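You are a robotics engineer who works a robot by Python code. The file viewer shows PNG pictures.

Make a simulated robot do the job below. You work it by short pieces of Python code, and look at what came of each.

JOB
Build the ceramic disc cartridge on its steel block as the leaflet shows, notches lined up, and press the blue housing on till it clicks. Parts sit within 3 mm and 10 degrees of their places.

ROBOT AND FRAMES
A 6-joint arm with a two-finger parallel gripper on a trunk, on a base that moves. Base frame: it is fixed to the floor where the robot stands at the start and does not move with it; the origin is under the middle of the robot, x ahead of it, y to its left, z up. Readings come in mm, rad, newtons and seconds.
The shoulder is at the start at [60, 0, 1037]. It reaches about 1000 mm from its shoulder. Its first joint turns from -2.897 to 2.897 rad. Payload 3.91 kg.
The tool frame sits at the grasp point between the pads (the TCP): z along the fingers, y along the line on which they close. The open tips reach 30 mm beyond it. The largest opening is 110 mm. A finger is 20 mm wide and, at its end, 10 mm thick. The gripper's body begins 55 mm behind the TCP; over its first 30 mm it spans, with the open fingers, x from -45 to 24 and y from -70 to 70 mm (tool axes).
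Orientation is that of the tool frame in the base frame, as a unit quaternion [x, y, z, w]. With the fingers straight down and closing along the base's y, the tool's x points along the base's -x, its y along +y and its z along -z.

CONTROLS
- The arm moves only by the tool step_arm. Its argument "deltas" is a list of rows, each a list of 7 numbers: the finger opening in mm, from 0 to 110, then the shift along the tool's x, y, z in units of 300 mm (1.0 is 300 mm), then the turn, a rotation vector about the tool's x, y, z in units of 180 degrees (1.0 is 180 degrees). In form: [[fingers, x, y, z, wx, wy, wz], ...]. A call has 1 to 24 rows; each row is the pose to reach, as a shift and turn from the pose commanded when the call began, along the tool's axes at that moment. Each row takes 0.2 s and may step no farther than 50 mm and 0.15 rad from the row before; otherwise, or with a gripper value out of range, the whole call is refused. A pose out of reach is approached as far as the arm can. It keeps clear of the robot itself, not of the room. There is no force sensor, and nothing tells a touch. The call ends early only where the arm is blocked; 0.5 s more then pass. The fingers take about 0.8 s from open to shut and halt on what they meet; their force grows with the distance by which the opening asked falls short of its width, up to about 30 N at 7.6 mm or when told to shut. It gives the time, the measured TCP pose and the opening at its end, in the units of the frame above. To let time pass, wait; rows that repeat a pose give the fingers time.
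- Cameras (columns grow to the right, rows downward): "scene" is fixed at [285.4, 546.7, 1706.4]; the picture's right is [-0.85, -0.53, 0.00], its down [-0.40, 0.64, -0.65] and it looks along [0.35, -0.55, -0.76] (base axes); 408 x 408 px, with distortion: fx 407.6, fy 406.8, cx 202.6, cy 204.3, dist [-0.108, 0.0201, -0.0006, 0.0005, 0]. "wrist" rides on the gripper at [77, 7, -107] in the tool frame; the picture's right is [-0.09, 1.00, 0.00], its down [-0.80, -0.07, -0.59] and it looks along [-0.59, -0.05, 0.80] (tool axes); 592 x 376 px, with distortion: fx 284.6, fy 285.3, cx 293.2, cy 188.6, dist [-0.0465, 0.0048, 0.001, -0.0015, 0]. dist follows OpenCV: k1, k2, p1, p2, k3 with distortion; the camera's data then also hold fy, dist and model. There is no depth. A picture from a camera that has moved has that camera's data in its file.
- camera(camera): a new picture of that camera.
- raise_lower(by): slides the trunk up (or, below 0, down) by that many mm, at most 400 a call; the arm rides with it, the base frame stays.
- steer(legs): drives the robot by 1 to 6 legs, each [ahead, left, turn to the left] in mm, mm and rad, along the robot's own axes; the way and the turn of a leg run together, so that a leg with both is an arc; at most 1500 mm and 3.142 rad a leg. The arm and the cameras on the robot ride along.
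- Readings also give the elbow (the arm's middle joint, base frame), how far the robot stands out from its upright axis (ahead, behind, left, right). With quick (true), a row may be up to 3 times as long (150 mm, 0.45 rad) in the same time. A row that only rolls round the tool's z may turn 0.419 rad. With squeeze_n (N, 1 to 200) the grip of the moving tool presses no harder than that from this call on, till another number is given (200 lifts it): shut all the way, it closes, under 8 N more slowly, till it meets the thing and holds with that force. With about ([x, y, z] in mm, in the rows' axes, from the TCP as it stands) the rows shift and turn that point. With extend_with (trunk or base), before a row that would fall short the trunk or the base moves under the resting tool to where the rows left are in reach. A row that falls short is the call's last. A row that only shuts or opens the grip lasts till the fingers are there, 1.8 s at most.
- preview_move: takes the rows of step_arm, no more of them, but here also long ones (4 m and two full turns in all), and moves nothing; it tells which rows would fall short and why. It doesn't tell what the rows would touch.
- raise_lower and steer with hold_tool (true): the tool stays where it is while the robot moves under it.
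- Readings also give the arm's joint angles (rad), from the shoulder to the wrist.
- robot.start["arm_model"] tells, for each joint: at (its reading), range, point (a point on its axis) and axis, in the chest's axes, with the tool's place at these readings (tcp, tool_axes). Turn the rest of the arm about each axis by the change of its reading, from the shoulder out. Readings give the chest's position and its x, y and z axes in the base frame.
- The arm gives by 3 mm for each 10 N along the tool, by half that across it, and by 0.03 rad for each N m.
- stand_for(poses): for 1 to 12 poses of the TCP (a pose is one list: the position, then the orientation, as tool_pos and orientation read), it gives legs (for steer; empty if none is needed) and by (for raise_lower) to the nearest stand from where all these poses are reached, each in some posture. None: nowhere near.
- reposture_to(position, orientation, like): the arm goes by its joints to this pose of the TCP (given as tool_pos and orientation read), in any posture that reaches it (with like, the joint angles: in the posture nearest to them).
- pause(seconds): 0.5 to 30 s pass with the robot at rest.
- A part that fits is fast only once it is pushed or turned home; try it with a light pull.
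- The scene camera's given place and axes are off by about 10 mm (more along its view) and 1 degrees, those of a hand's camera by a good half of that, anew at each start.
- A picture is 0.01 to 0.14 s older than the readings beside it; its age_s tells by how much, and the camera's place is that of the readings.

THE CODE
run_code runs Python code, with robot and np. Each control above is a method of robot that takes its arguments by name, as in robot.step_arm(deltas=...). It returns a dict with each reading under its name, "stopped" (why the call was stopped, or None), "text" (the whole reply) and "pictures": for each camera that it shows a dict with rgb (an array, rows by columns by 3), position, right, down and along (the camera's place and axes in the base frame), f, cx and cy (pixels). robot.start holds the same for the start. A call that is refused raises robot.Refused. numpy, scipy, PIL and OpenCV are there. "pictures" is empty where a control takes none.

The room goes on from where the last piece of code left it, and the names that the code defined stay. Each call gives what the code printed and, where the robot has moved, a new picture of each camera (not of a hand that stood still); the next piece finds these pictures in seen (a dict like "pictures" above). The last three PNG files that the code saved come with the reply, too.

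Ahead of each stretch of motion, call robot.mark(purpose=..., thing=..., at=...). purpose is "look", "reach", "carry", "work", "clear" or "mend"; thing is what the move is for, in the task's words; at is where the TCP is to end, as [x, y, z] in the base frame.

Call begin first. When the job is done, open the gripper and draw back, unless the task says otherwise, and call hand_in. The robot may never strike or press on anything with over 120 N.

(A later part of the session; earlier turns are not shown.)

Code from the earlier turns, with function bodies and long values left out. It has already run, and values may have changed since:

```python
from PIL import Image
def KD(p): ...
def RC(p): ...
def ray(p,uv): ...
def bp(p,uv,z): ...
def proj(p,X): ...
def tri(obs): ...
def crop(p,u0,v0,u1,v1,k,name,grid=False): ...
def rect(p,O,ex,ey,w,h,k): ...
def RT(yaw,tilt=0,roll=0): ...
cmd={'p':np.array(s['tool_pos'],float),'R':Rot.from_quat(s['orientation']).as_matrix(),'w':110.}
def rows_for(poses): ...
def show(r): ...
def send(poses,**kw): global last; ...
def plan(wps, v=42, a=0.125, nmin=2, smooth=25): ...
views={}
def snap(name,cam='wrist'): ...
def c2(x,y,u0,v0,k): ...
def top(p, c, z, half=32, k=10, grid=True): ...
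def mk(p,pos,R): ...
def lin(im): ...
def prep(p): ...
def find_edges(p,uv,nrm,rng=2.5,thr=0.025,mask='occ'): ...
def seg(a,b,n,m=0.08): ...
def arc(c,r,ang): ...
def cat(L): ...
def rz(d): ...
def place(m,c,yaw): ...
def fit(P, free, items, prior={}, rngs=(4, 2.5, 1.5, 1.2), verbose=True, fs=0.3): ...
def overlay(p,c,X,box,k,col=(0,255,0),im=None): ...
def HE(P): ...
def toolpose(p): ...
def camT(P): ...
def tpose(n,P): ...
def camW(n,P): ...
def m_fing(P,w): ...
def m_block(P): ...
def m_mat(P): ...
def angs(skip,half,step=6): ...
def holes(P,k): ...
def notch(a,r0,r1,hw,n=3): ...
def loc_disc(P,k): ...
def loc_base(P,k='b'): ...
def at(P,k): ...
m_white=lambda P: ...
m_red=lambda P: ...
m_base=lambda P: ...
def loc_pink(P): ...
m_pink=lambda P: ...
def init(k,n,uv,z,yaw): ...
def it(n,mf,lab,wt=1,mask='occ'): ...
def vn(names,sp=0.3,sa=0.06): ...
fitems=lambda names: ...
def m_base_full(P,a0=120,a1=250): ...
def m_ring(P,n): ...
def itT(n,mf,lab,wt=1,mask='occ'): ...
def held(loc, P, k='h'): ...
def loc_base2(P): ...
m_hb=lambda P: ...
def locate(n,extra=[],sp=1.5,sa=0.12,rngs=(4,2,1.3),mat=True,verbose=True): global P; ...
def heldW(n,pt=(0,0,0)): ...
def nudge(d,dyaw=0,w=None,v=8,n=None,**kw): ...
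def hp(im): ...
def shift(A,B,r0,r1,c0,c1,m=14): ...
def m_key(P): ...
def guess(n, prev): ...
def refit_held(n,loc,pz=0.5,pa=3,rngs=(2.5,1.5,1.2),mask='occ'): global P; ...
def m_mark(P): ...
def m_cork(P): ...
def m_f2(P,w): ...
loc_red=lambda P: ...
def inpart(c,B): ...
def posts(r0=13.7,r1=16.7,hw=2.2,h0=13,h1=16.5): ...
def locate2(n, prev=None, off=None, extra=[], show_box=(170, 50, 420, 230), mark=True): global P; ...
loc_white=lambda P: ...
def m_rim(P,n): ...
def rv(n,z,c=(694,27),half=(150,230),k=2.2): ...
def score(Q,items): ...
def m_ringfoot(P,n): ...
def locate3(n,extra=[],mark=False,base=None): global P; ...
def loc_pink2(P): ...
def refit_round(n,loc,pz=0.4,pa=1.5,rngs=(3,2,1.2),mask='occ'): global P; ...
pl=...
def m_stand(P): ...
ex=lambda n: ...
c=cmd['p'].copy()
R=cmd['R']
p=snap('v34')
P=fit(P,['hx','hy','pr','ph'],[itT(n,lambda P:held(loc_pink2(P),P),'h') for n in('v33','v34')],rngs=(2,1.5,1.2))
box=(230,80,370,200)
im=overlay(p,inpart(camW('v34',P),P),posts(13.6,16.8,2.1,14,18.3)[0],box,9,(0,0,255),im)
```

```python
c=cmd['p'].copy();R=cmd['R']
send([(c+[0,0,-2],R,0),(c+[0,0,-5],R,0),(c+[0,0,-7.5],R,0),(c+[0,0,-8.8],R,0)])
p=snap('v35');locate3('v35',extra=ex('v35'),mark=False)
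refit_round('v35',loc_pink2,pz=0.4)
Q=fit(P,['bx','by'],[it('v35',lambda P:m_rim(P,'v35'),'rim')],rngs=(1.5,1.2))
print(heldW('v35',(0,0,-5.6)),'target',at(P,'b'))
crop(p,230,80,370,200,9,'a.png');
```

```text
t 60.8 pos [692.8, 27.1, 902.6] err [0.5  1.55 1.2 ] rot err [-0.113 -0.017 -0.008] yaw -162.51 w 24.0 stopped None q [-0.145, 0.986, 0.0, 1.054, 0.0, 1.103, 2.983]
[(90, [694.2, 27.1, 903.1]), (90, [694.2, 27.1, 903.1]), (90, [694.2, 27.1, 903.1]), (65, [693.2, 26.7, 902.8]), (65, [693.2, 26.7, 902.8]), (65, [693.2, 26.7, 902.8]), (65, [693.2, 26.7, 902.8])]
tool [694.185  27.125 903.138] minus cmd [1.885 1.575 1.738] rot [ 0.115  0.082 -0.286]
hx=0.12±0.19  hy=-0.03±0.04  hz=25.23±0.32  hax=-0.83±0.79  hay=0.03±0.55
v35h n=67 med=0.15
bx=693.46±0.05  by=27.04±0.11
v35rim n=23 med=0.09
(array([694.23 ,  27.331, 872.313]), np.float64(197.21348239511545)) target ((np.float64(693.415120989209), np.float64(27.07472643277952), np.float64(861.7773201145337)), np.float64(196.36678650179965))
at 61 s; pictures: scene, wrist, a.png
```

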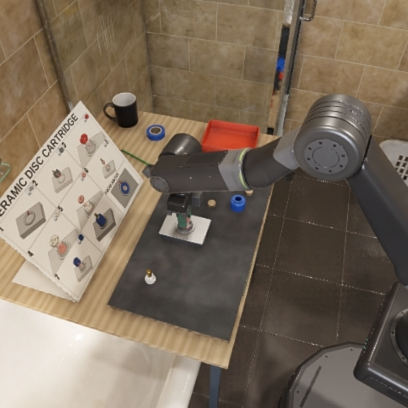

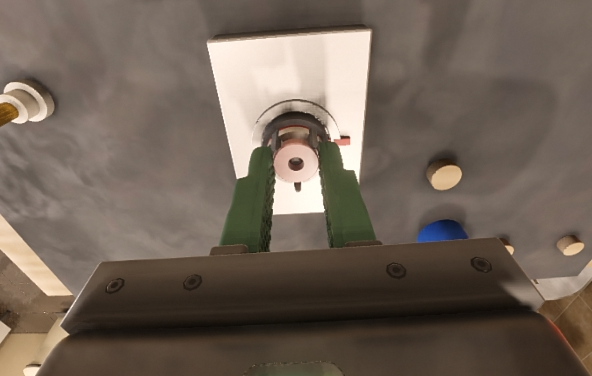

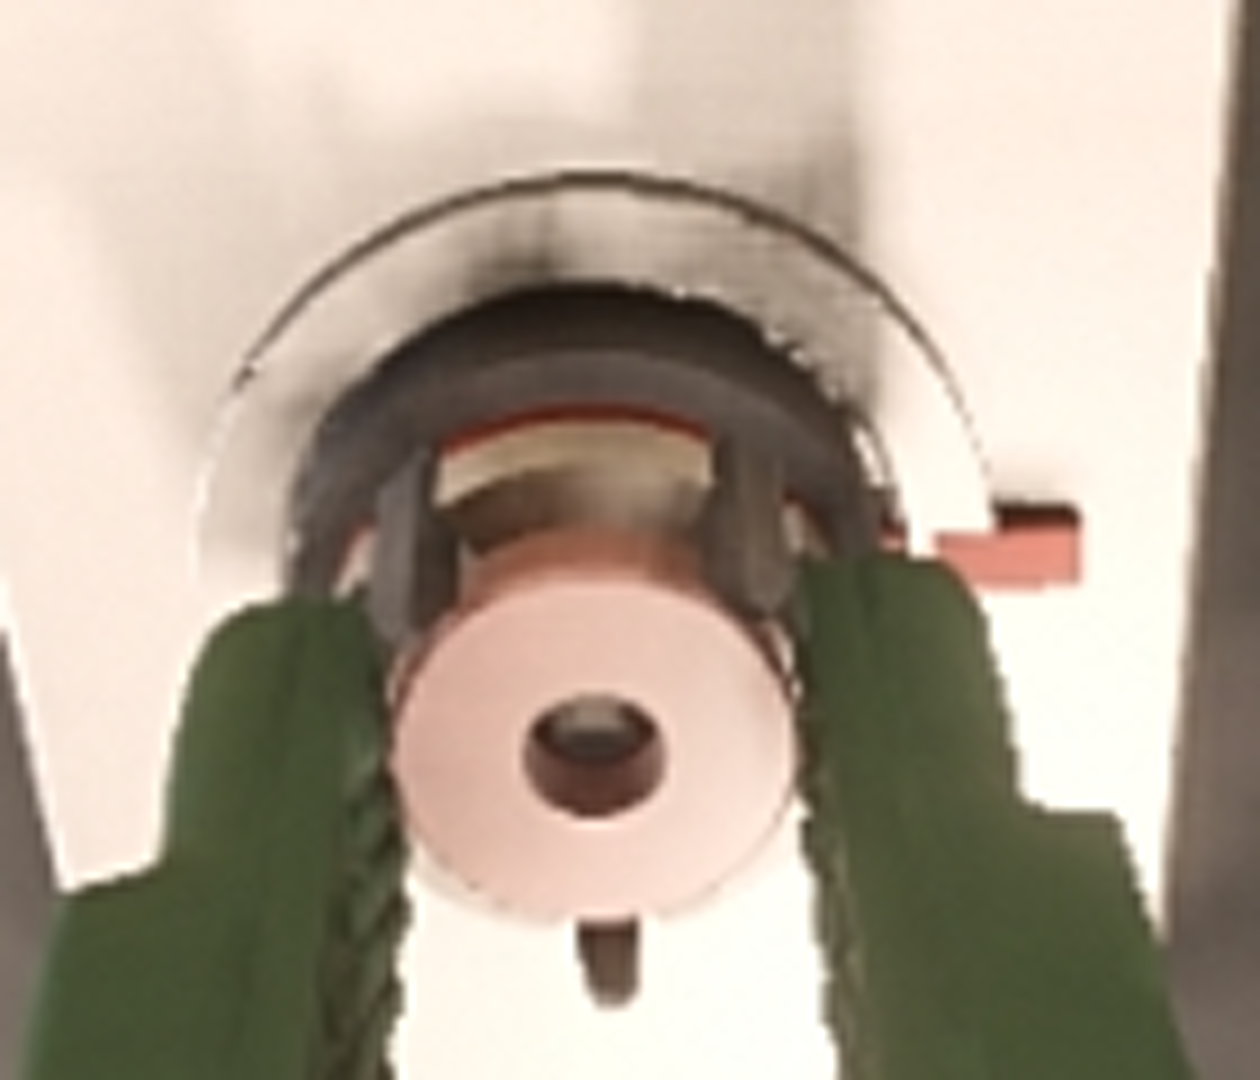

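```python
c=cmd['p']+[-0.4,-0.1,-0.6];R=cmd['R']
send([(c,R,0),(c,R,38)])
robot.mark(purpose="clear",thing="pink ceramic disc",at=[693,27,926])
send(plan([(c+[0,0,25],R,38)],v=18))
p=snap('v36');locate3('v36',extra=ex('v36'),mark=True)
Pk=dict(P,px=693.8,py=27.2,pz=876.9);Pk=fit(Pk,['px','py','pz'],[it('v36',m_pink,'p')],prior={'pz':(876.9,0.5)},rngs=(2.5,1.5,1.2))
crop(p,220,70,380,200,7,'a.png')
a=crop(views['v22'],470,105,570,195,8,'b.png');b=crop(views['v21'],492,130,592,220,8,'b.png');Image.fromarray(np.hstack([a,b])).save('b.png')
crop(views['v36'],0,50,110,140,8,'c.png');
```

```text
t 61.5 pos [694.2, 25.9, 900.3] err [ 2.3   0.45 -0.5 ] rot err [-0.017  0.113 -0.008] yaw -162.51 w 38.4 stopped None q [-0.145, 0.988, 0.0, 1.052, 0.0, 1.103, 2.983]
t 62.7 pos [693.0, 24.9, 926.3] err [ 1.1  -0.55  0.5 ] rot err [-0.113 -0.017 -0.008] yaw -162.51 w 38.4 stopped None q [-0.143, 0.951, 0.0, 1.044, 0.0, 1.147, 2.981]
[(106, [693.0, 25.9, 927.5]), (106, [693.0, 25.9, 927.5]), (106, [693.0, 25.9, 927.5]), (106, [693.0, 25.9, 927.5]), (106, [693.0, 25.9, 927.6]), (94, [692.3, 25.6, 927.0]), (94, [692.3, 25.6, 927.0])]
tool [692.974  25.904 927.541] minus cmd [1.074 0.454 1.741] rot [ 0.128  0.126 -0.269]
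px=693.89±0.19  py=27.17±0.07  pz=877.25±0.38
v36p n=58 med=0.17
at 63 s; pictures: scene, wrist, a.png, b.png, c.png
```

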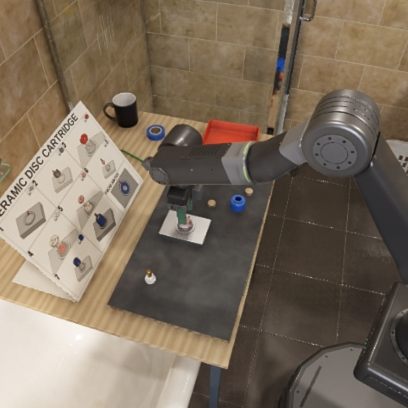

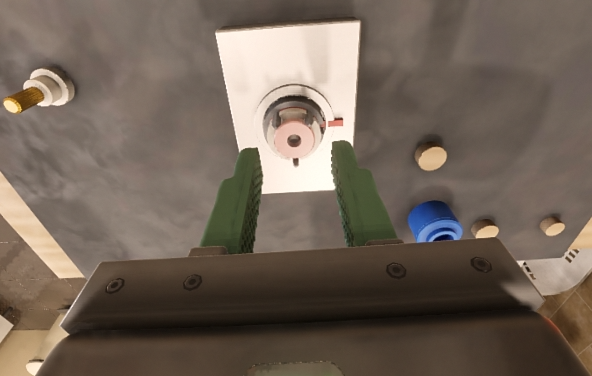

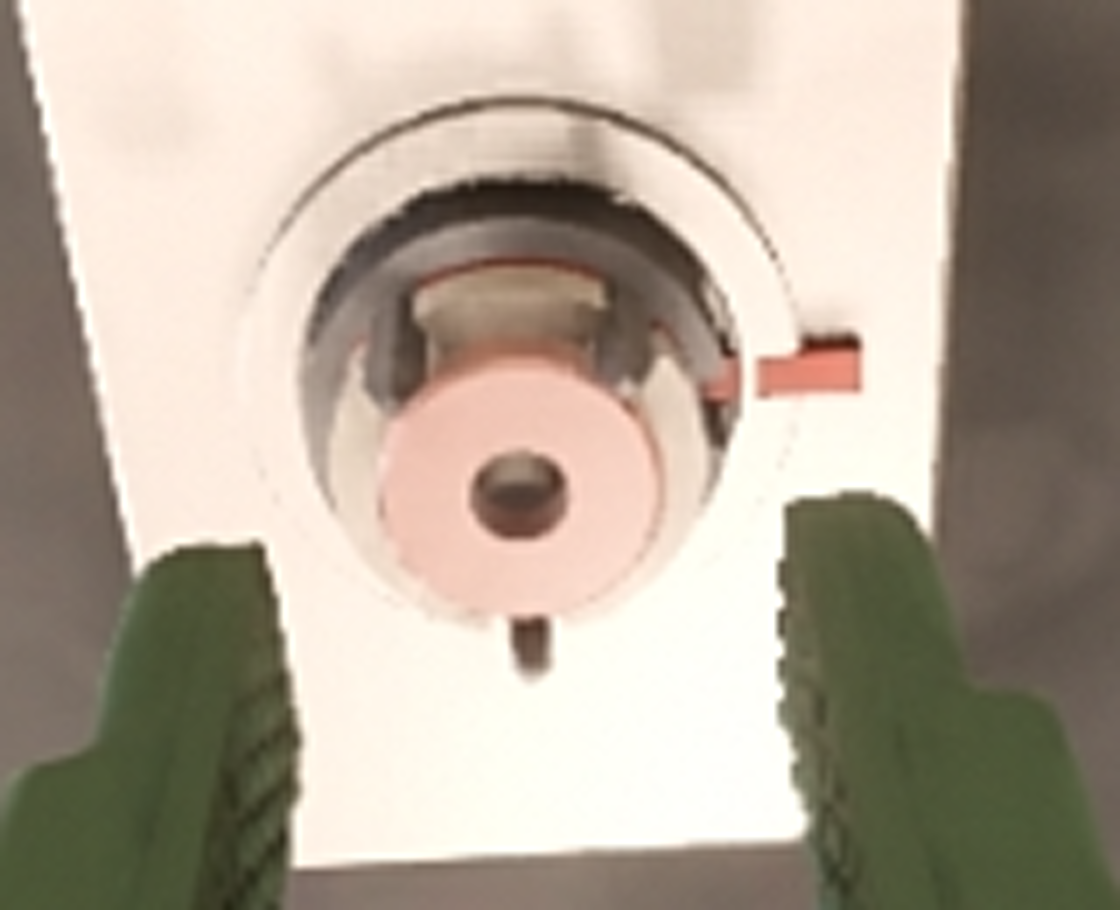

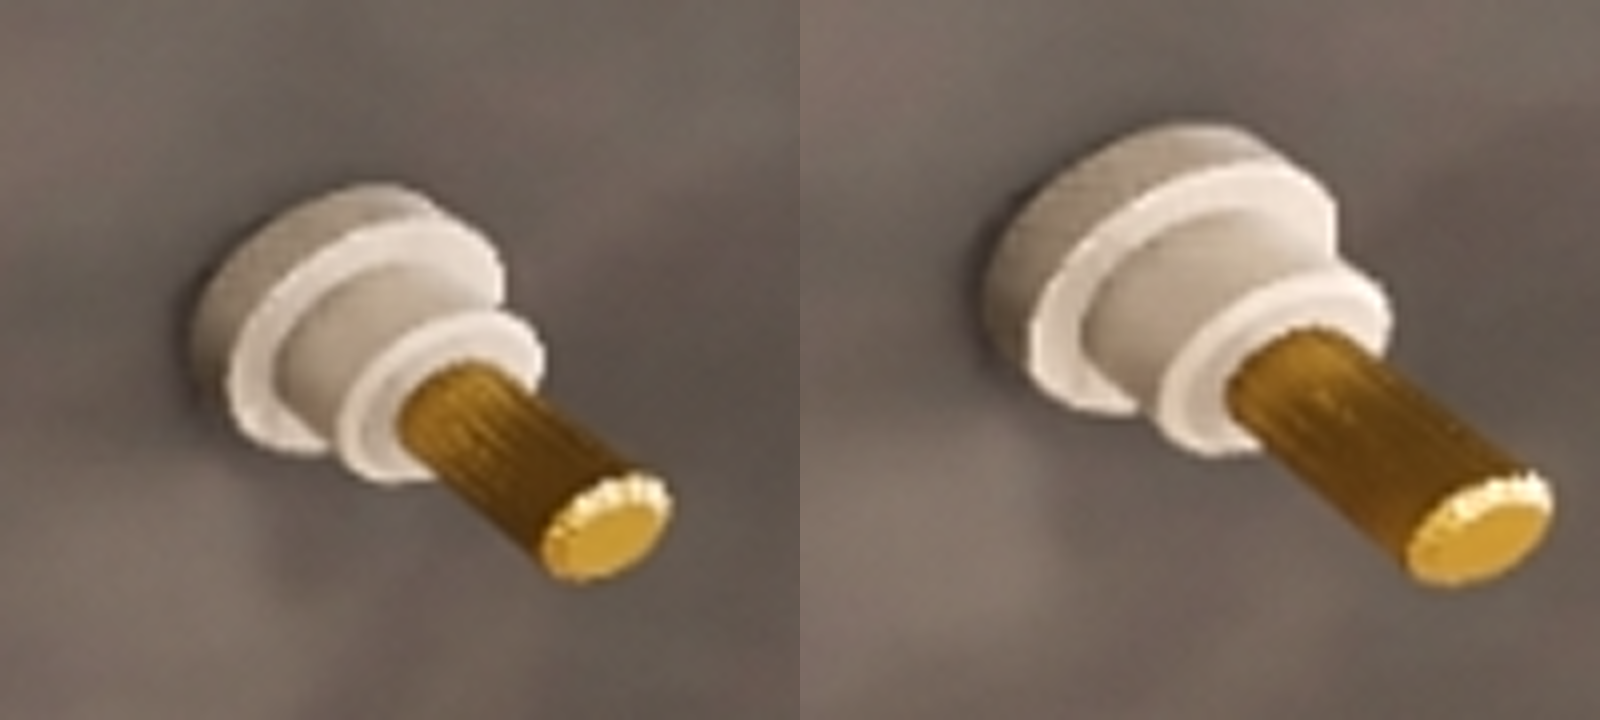

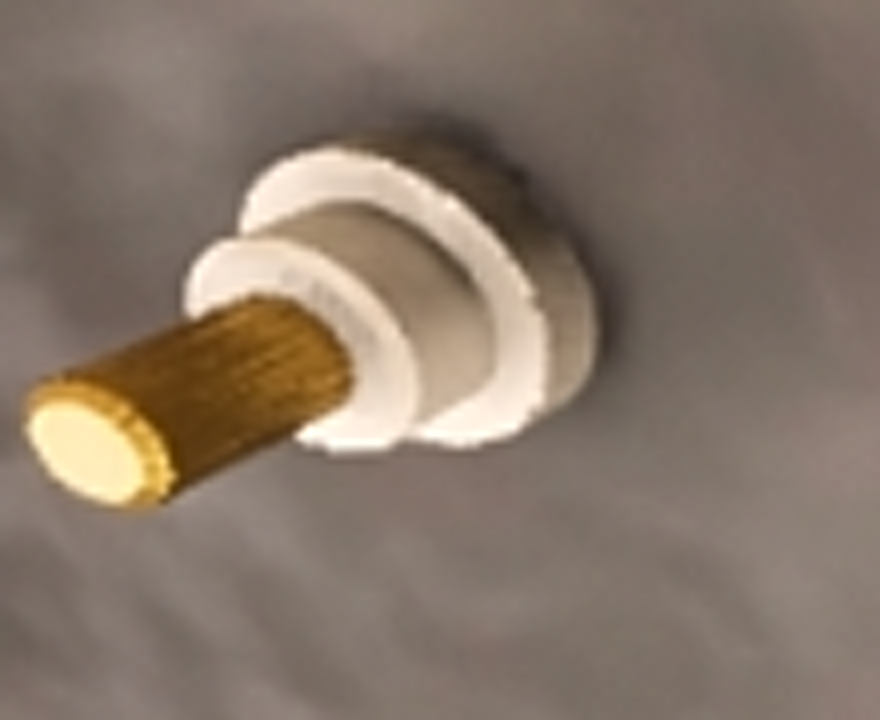

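```python
top_=tri([(camW('v22',P),c2(608,530,470,105,8)),(camW('v36',P),c2(92,452,0,50,8))]);print(top_)
def camaz(n,x,y):
    c=camW(n,P)['position'];return np.degrees(np.arctan2(c[1]-y,c[0]-x))
def loc_stem(P,az):
    A=lambda h,st=8:az+np.arange(-h,h+1,st)
    L=[arc((0,0,0),P['t_r1'],A(64)),arc((0,0,P['t_h1']),P['t_r1'],A(112)),arc((0,0,P['t_h1']),P['t_r2'],A(60,10)),arc((0,0,P['t_h2']),P['t_r2'],A(120,10)),arc((0,0,P['t_h2']),P['t_r3'],A(60,15)),arc((0,0,P['t_h3']),P['t_r3']-0.6,A(45,15)+180)]
    for sg in(-1,1):
        a=np.radians(az+sg*88);q=P['t_r3']*np.array([np.cos(a),np.sin(a),0]);L.append(seg(q+[0,0,P['t_h2']],q+[0,0,P['t_h3']-1],10))
    return cat(L)
P.update(t_x=top_[0][0],t_y=top_[0][1],t_z=P['mz'],t_r1=12.5,t_h1=7.5,t_r2=8.8,t_h2=21,t_r3=4.8,t_h3=top_[0][2]-P['mz'])
azs={n:camaz(n,P['t_x'],P['t_y']) for n in('v2','v4','v18','v19','v21','v22','v36','v33')}
ms=lambda n:(lambda P:place(loc_stem(P,azs[n]),at(P,'t_')[0],0))
P=fit(P,['t_x','t_y','t_r1','t_h1','t_r2','t_h2','t_r3','t_h3'],[it(n,ms(n),'t') for n in azs],rngs=(3,2,1.5,1.2))
a=overlay(views['v22'],camW('v22',P),ms('v22')(P)[0],(470,105,570,195),8);b=overlay(views['v36'],camW('v36',P),ms('v36')(P)[0],(0,50,100,140),8)
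Image.fromarray(np.hstack([a,b])).save('a.png')
a=crop(views['v24'],115,0,245,120,6,'b.png');b=crop(views['v15'],285,150,375,240,8,'b.png');Image.fromarray(np.hstack([a,b])).save('b.png')
```

```text
(array([679.596, 198.325, 872.176]), [array([0.459, 0.147]), array([ 0.528, -0.143])])
t_x=679.84±0.01  t_y=198.41±0.02  t_r1=12.83±0.02  t_h1=6.83±0.04  t_r2=8.31±0.02  t_h2=19.93±0.04  t_r3=5.08±0.02  t_h3=41.09±0.05
v2t n=119 med=0.12 | v4t n=94 med=0.61 | v18t n=120 med=0.13 | v19t n=120 med=0.15 | v21t n=120 med=0.18 | v22t n=119 med=0.17 | v36t n=115 med=0.16 | v33t n=104 med=0.17
at 63 s; pictures: a.png, b.png
```

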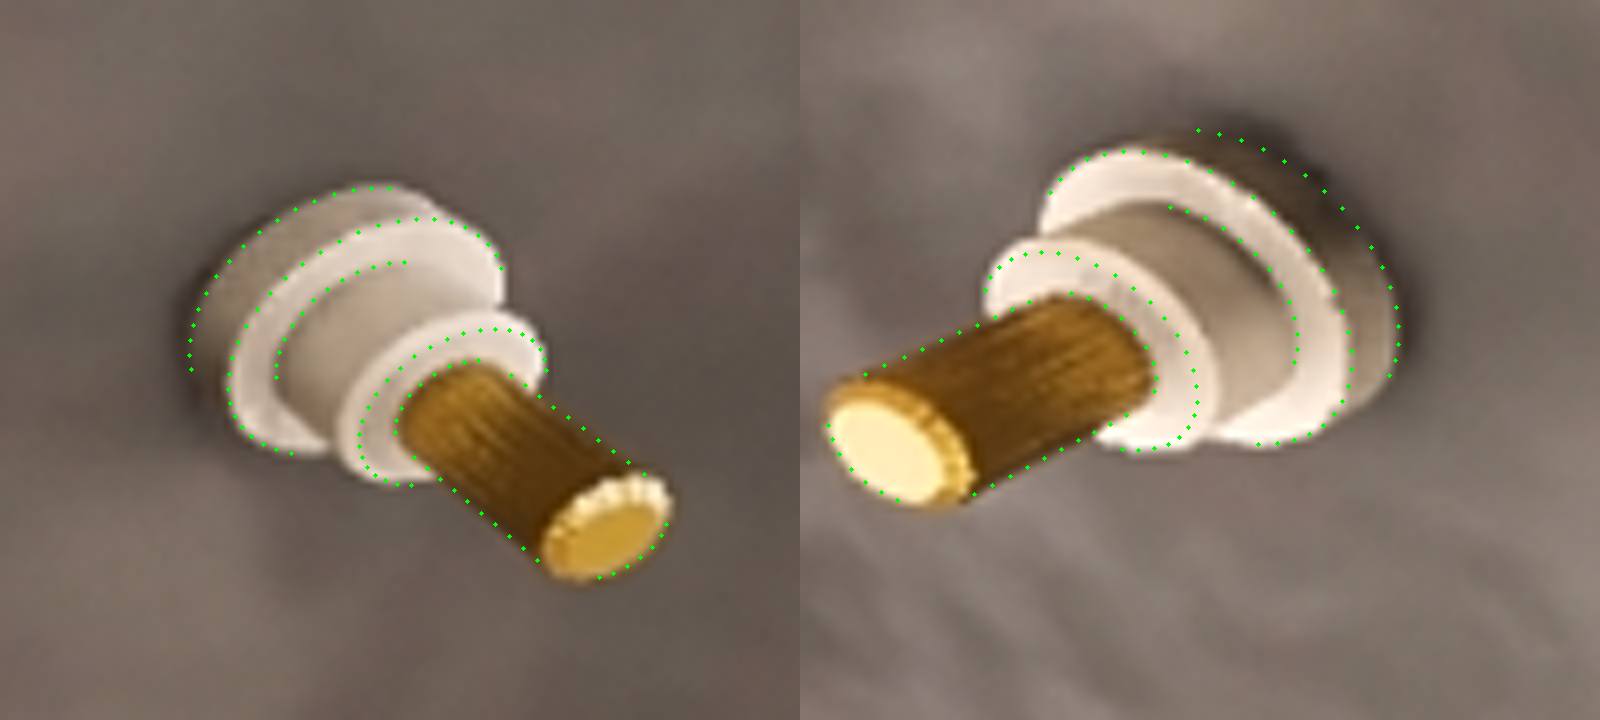

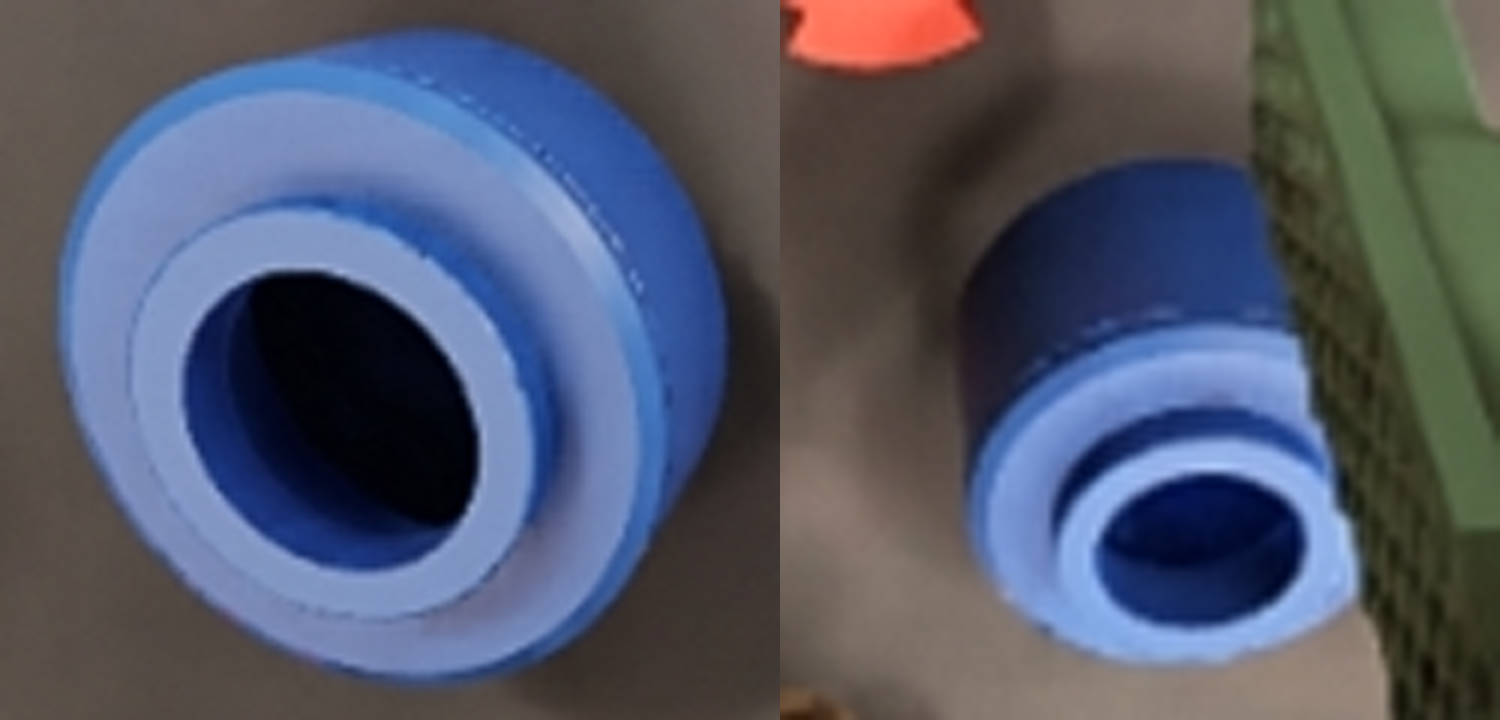

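```python
robot.mark(purpose="reach",thing="stem",at=[679.8,198.4,905])
pl=plan([((681,185,922),RT(-135),38),((679,196.8,906),RT(-132),38)],v=38,smooth=14)
print(robot.preview_move(deltas=rows_for(pl))['text'])
send(pl)
p=snap('v37');azs['v37']=camaz('v37',P['t_x'],P['t_y'])
locate3('v37',extra=[it('v37',ms('v37'),'t',1.0)])
Image.fromarray(overlay(p,camW('v37',P),ms('v37')(P)[0],(220,90,380,210),8)).save('a.png')
```

```text
every row is in reach
t 64.6 pos [680.4, 199.7, 904.7] err [ 1.4  2.9 -1.3] rot err [-0.256  0.011  0.053] yaw -131.95 w 38.4 stopped None q [-0.412, 1.018, 0.0, 0.977, -0.003, 1.147, 2.719]
[(94, [680.5, 201.2, 903.8]), (65, [680.0, 199.7, 906.4]), (64, [679.8, 199.9, 906.5]), (56, [678.1, 199.1, 906.2]), (53, [681.6, 199.0, 905.9]), (52, [680.3, 197.5, 903.8]), (50, [680.3, 198.9, 910.9])]
tool [680.517 201.19  903.823] minus cmd [ 1.517  4.39  -2.177] rot [-0.399 -0.081 -0.188]
at 65 s; pictures: scene, wrist, a.png
```

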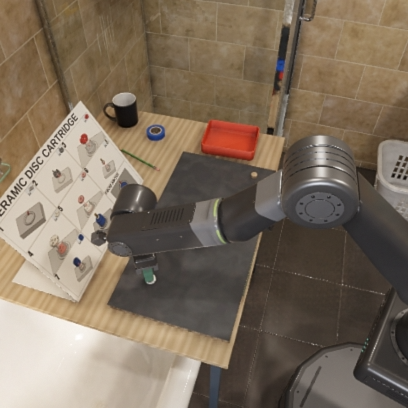

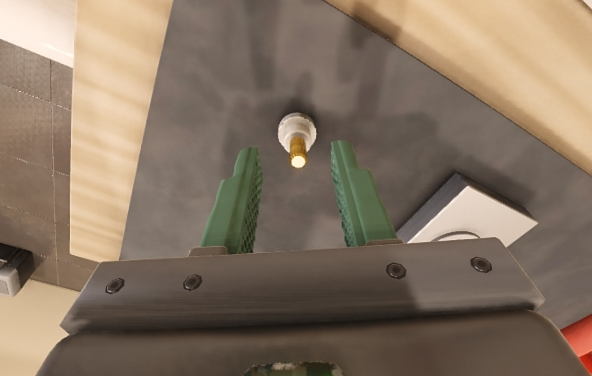

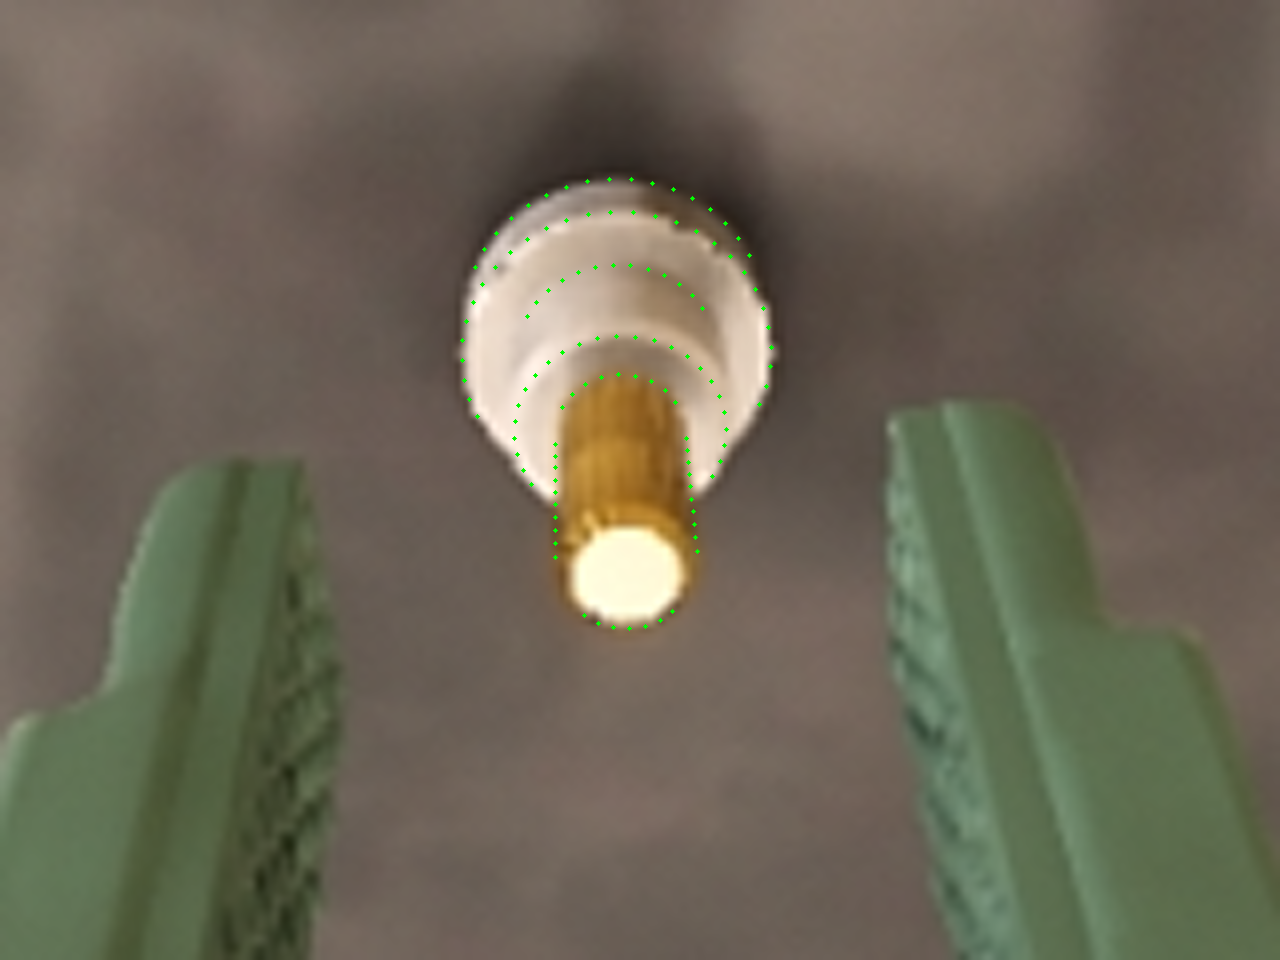

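```python
robot.mark(purpose="reach",thing="stem",at=[679.8,198.4,870.5])
send(plan([((678.5,196.0,871.2),RT(-132),32)],v=13))
p=snap('v38');azs['v38']=camaz('v38',P['t_x'],P['t_y'])
locate3('v38',extra=[it('v38',ms('v38'),'t',1.0)])
pos,R=tpose('v38',P);print('stem in tool',R.T@(np.array(at(P,'t_')[0])-pos))
Image.fromarray(overlay(p,camW('v38',P),ms('v38')(P)[0],(220,110,380,230),8)).save('a.png')
```

```text
t 66.4 pos [679.8, 199.0, 872.0] err [1.3 3.  0.8] rot err [-0.011 -0.256  0.006] yaw -131.99 w 32.0 stopped None q [-0.412, 1.058, 0.0, 1.004, -0.005, 1.073, 2.717]
[(90, [679.3, 199.4, 870.4]), (69, [678.5, 198.4, 871.4]), (60, [678.2, 197.9, 872.6]), (50, [679.1, 198.3, 871.5]), (45, [680.0, 197.5, 874.1]), (43, [679.3, 195.8, 870.6]), (40, [680.3, 198.0, 871.3])]
tool [679.267 199.446 870.378] minus cmd [ 0.767  3.446 -0.822] rot [-0.397 -0.426 -0.147]
stem in tool [-0.379  0.72  39.105]
at 66 s; pictures: scene, wrist, a.png
```

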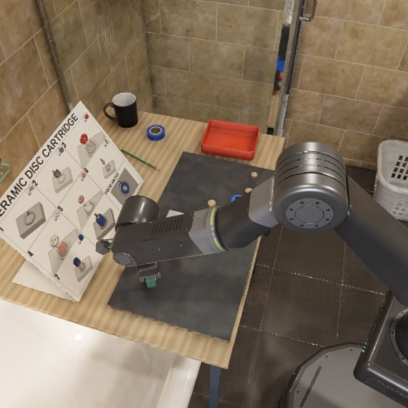

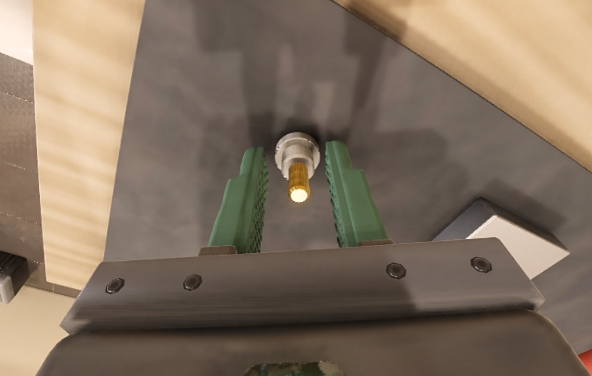

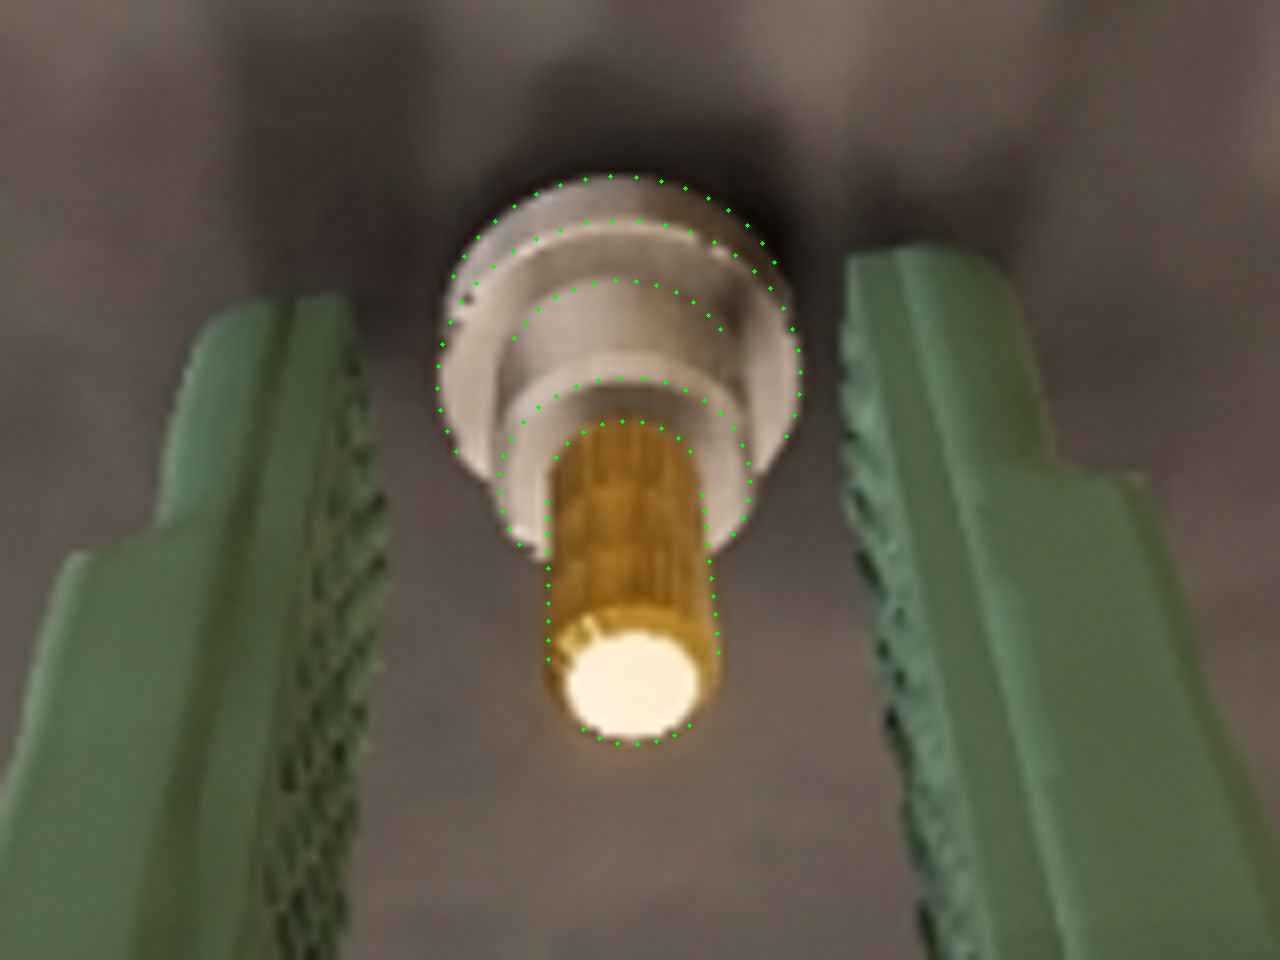

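```python
send([(cmd['p'],cmd['R'],0)],squeeze_n=12)
p=snap('v39')
loc_st=lambda P:loc_stem(P,180)
P.update(hx=-0.4,hy=0,hz=39.1,hyaw=0,hax=0,hay=0);refit_round('v39',loc_st,pz=0.5,rngs=(2,1.5,1.2))
Image.fromarray(overlay(p,camT(P),held(loc_st(P),P)[0],(220,110,380,230),8)).save('a.png')
```

```text
t 67.6 pos [679.6, 198.9, 872.1] err [1.1 2.9 0.9] rot err [-0.314 -0.14   0.158] yaw -131.84 w 17.2 stopped None q [-0.412, 1.059, 0.0, 1.0, -0.007, 1.082, 2.719]
hx=-0.11±0.17  hy=-0.18±0.08  hz=39.71±0.39  hax=-0.62±0.18  hay=-0.35±0.30
v39h n=92 med=0.22
at 68 s; pictures: scene, wrist, a.png
```

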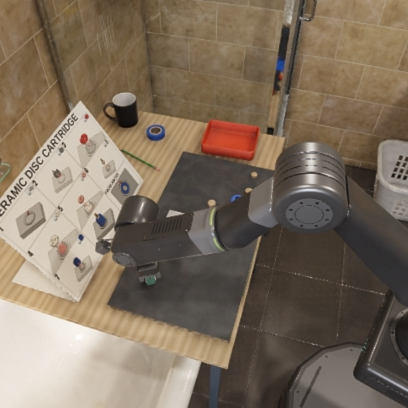

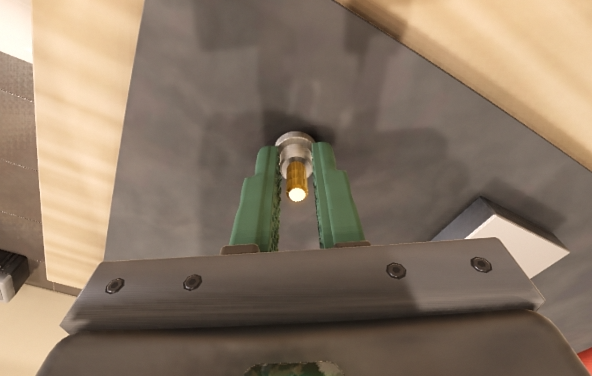

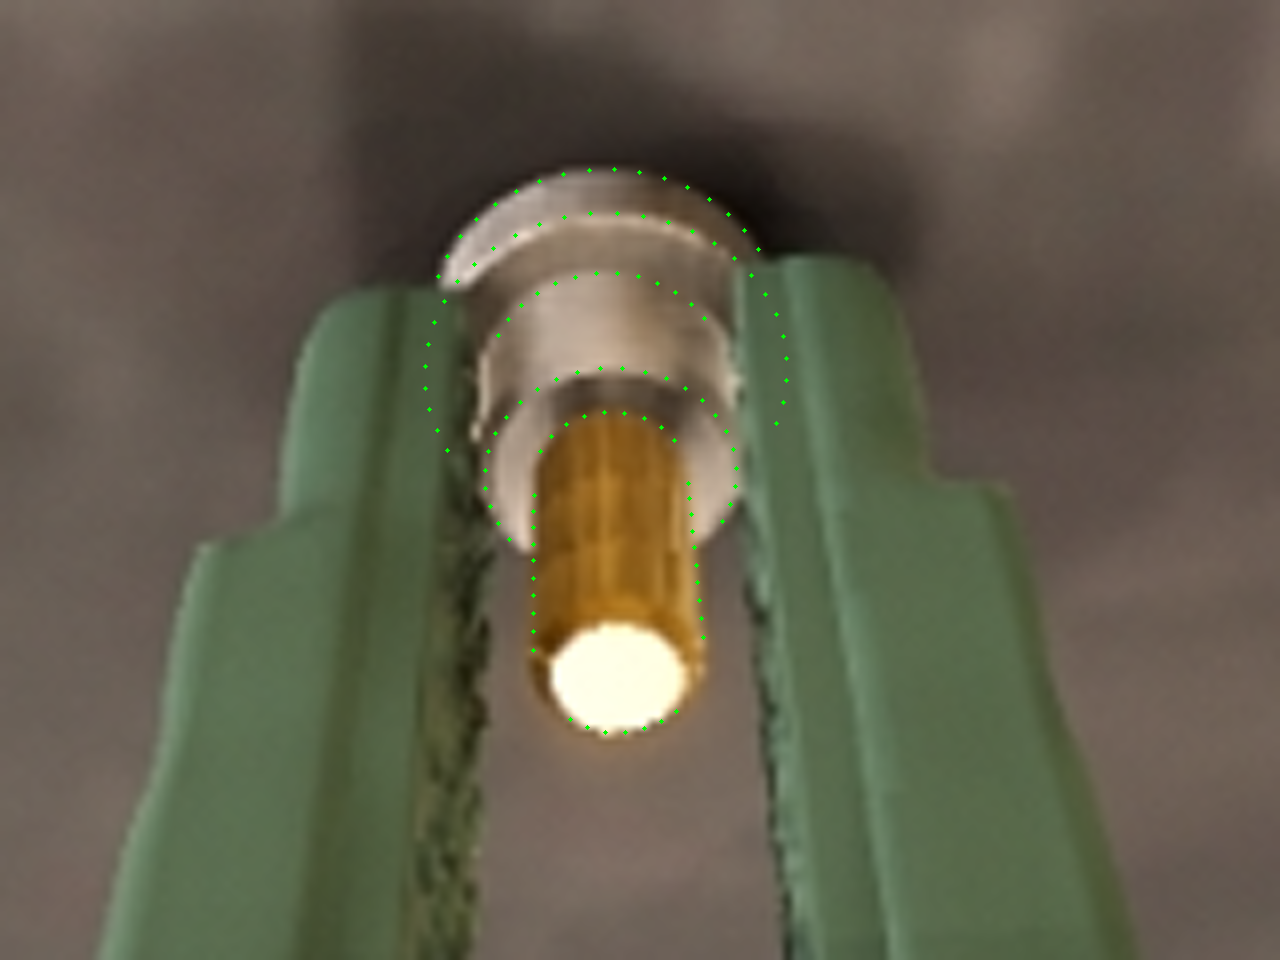

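```python
robot.mark(purpose="carry",thing="stem",at=[693.4,27.1,916.7])
c=cmd['p'].copy()
send(plan([(c+[0,-2,40],RT(-132),0),((688,90,936),RT(-132),0),((692,30,936),RT(-132),0),((692.4,26,922.5),RT(-132),0)],v=32,smooth=12))
p=snap('v40');locate3('v40',extra=ex('v40'),mark=True);refit_round('v40',loc_st,pz=0.3,rngs=(2,1.5,1.2))
Q=fit(P,['bx','by'],[it('v40',lambda P:m_rim(P,'v40'),'rim')],rngs=(1.5,1.2))
print(heldW('v40'),'target',at(P,'b'))
box=(220,70,380,210);im=overlay(p,camT(P),held(loc_st(P),P)[0],box,8);im=overlay(p,camW('v40',P),np.vstack([m_rim(P,'v40')[0],m_mark(P)[0],m_block(P)[0],m_pink(Pk)[0]]),box,8,(0,0,255),im);Image.fromarray(im).save('a.png')
```

```text
t 69.9 pos [692.0, 27.4, 921.3] err [-0.4  1.4 -1.2] rot err [-0.314 -0.14   0.158] yaw -131.84 w 17.2 stopped None q [-0.147, 0.956, 0.0, 1.049, -0.005, 1.133, 2.454]
[(111, [693.7, 27.2, 922.6]), (111, [693.7, 27.2, 922.6]), (111, [693.7, 27.2, 922.6]), (111, [693.7, 27.2, 922.6]), (111, [693.7, 27.2, 922.6]), (111, [693.7, 27.2, 922.6]), (85, [692.6, 26.9, 921.9])]
tool [693.671  27.161 922.614] minus cmd [1.271 1.161 0.114] rot [-0.188  0.106 -0.158]
hx=-0.07±0.13  hy=-0.01±0.09  hz=39.90±0.27  hax=0.03±0.19  hay=0.63±0.25
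v40h n=93 med=0.31
bx=693.62±0.07  by=26.97±0.07
v40rim n=26 med=0.10
(array([693.54 ,  26.985, 882.717]), np.float64(227.8421775150102)) target ((np.float64(693.415120989209), np.float64(27.07472643277952), np.float64(861.7773201145337)), np.float64(196.36678650179965))
at 70 s; pictures: scene, wrist, a.png
```

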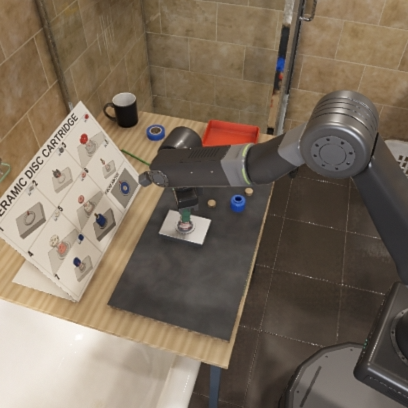

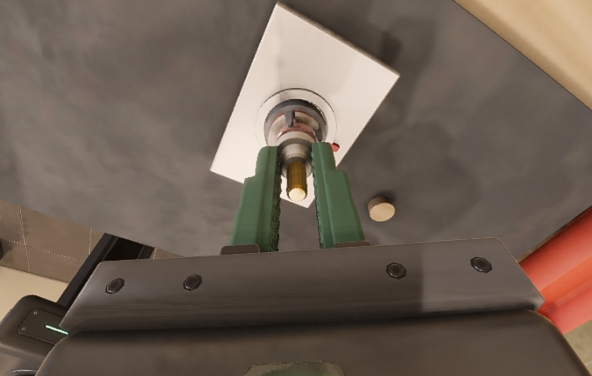

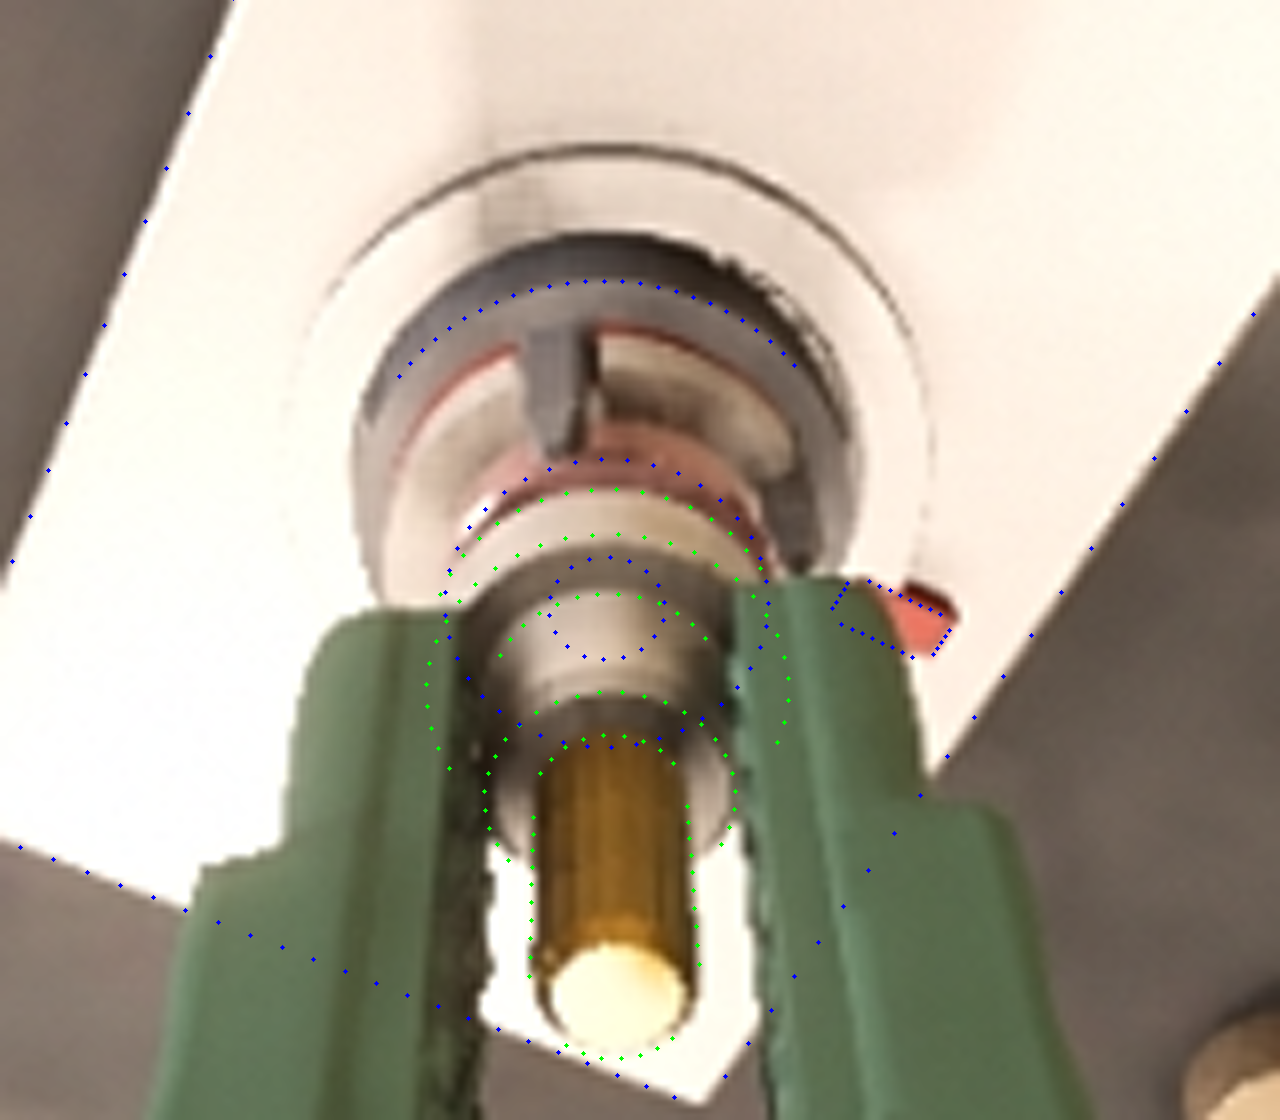

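```python
c=cmd['p'].copy();R=cmd['R']
send([(c+[0,0,-2.2],R,0),(c+[0,0,-4.8],R,0),(c+[0,0,-6.3],R,0)])
p=snap('v41');locate3('v41',extra=ex('v41'));P['hz']=39.5;refit_round('v41',loc_st,pz=0.3,rngs=(2,1.5,1.2))
Q=fit(P,['bx','by'],[it('v41',lambda P:m_rim(P,'v41'),'rim')],rngs=(1.5,1.2))
print(heldW('v41'),'target',at(P,'b'))
crop(p,220,80,380,210,8,'a.png');
```

```text
t 70.6 pos [693.9, 28.1, 918.0] err [1.5 2.1 1.8] rot err [-0.314 -0.14   0.158] yaw -131.84 w 17.2 stopped None q [-0.148, 0.965, 0.0, 1.049, -0.007, 1.124, 2.454]
[(101, [694.1, 27.4, 918.1]), (101, [694.1, 27.4, 918.1]), (101, [694.1, 27.4, 918.1]), (101, [694.1, 27.4, 918.1]), (101, [694.1, 27.4, 918.1]), (101, [694.1, 27.4, 918.1]), (82, [692.9, 27.0, 917.5])]
tool [694.124  27.38  918.116] minus cmd [1.724 1.38  1.916] rot [-0.117  0.022 -0.137]
hx=-0.09±0.13  hy=-0.21±0.09  hz=39.77±0.27  hax=-0.40±0.19  hay=0.18±0.24
v41h n=94 med=0.26
bx=693.61±0.07  by=26.98±0.07
v41rim n=26 med=0.10
(array([693.895,  27.373, 878.35 ]), np.float64(227.86295326762905)) target ((np.float64(693.415120989209), np.float64(27.07472643277952), np.float64(861.7773201145337)), np.float64(196.36678650179965))
at 71 s; pictures: scene, wrist, a.png
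```

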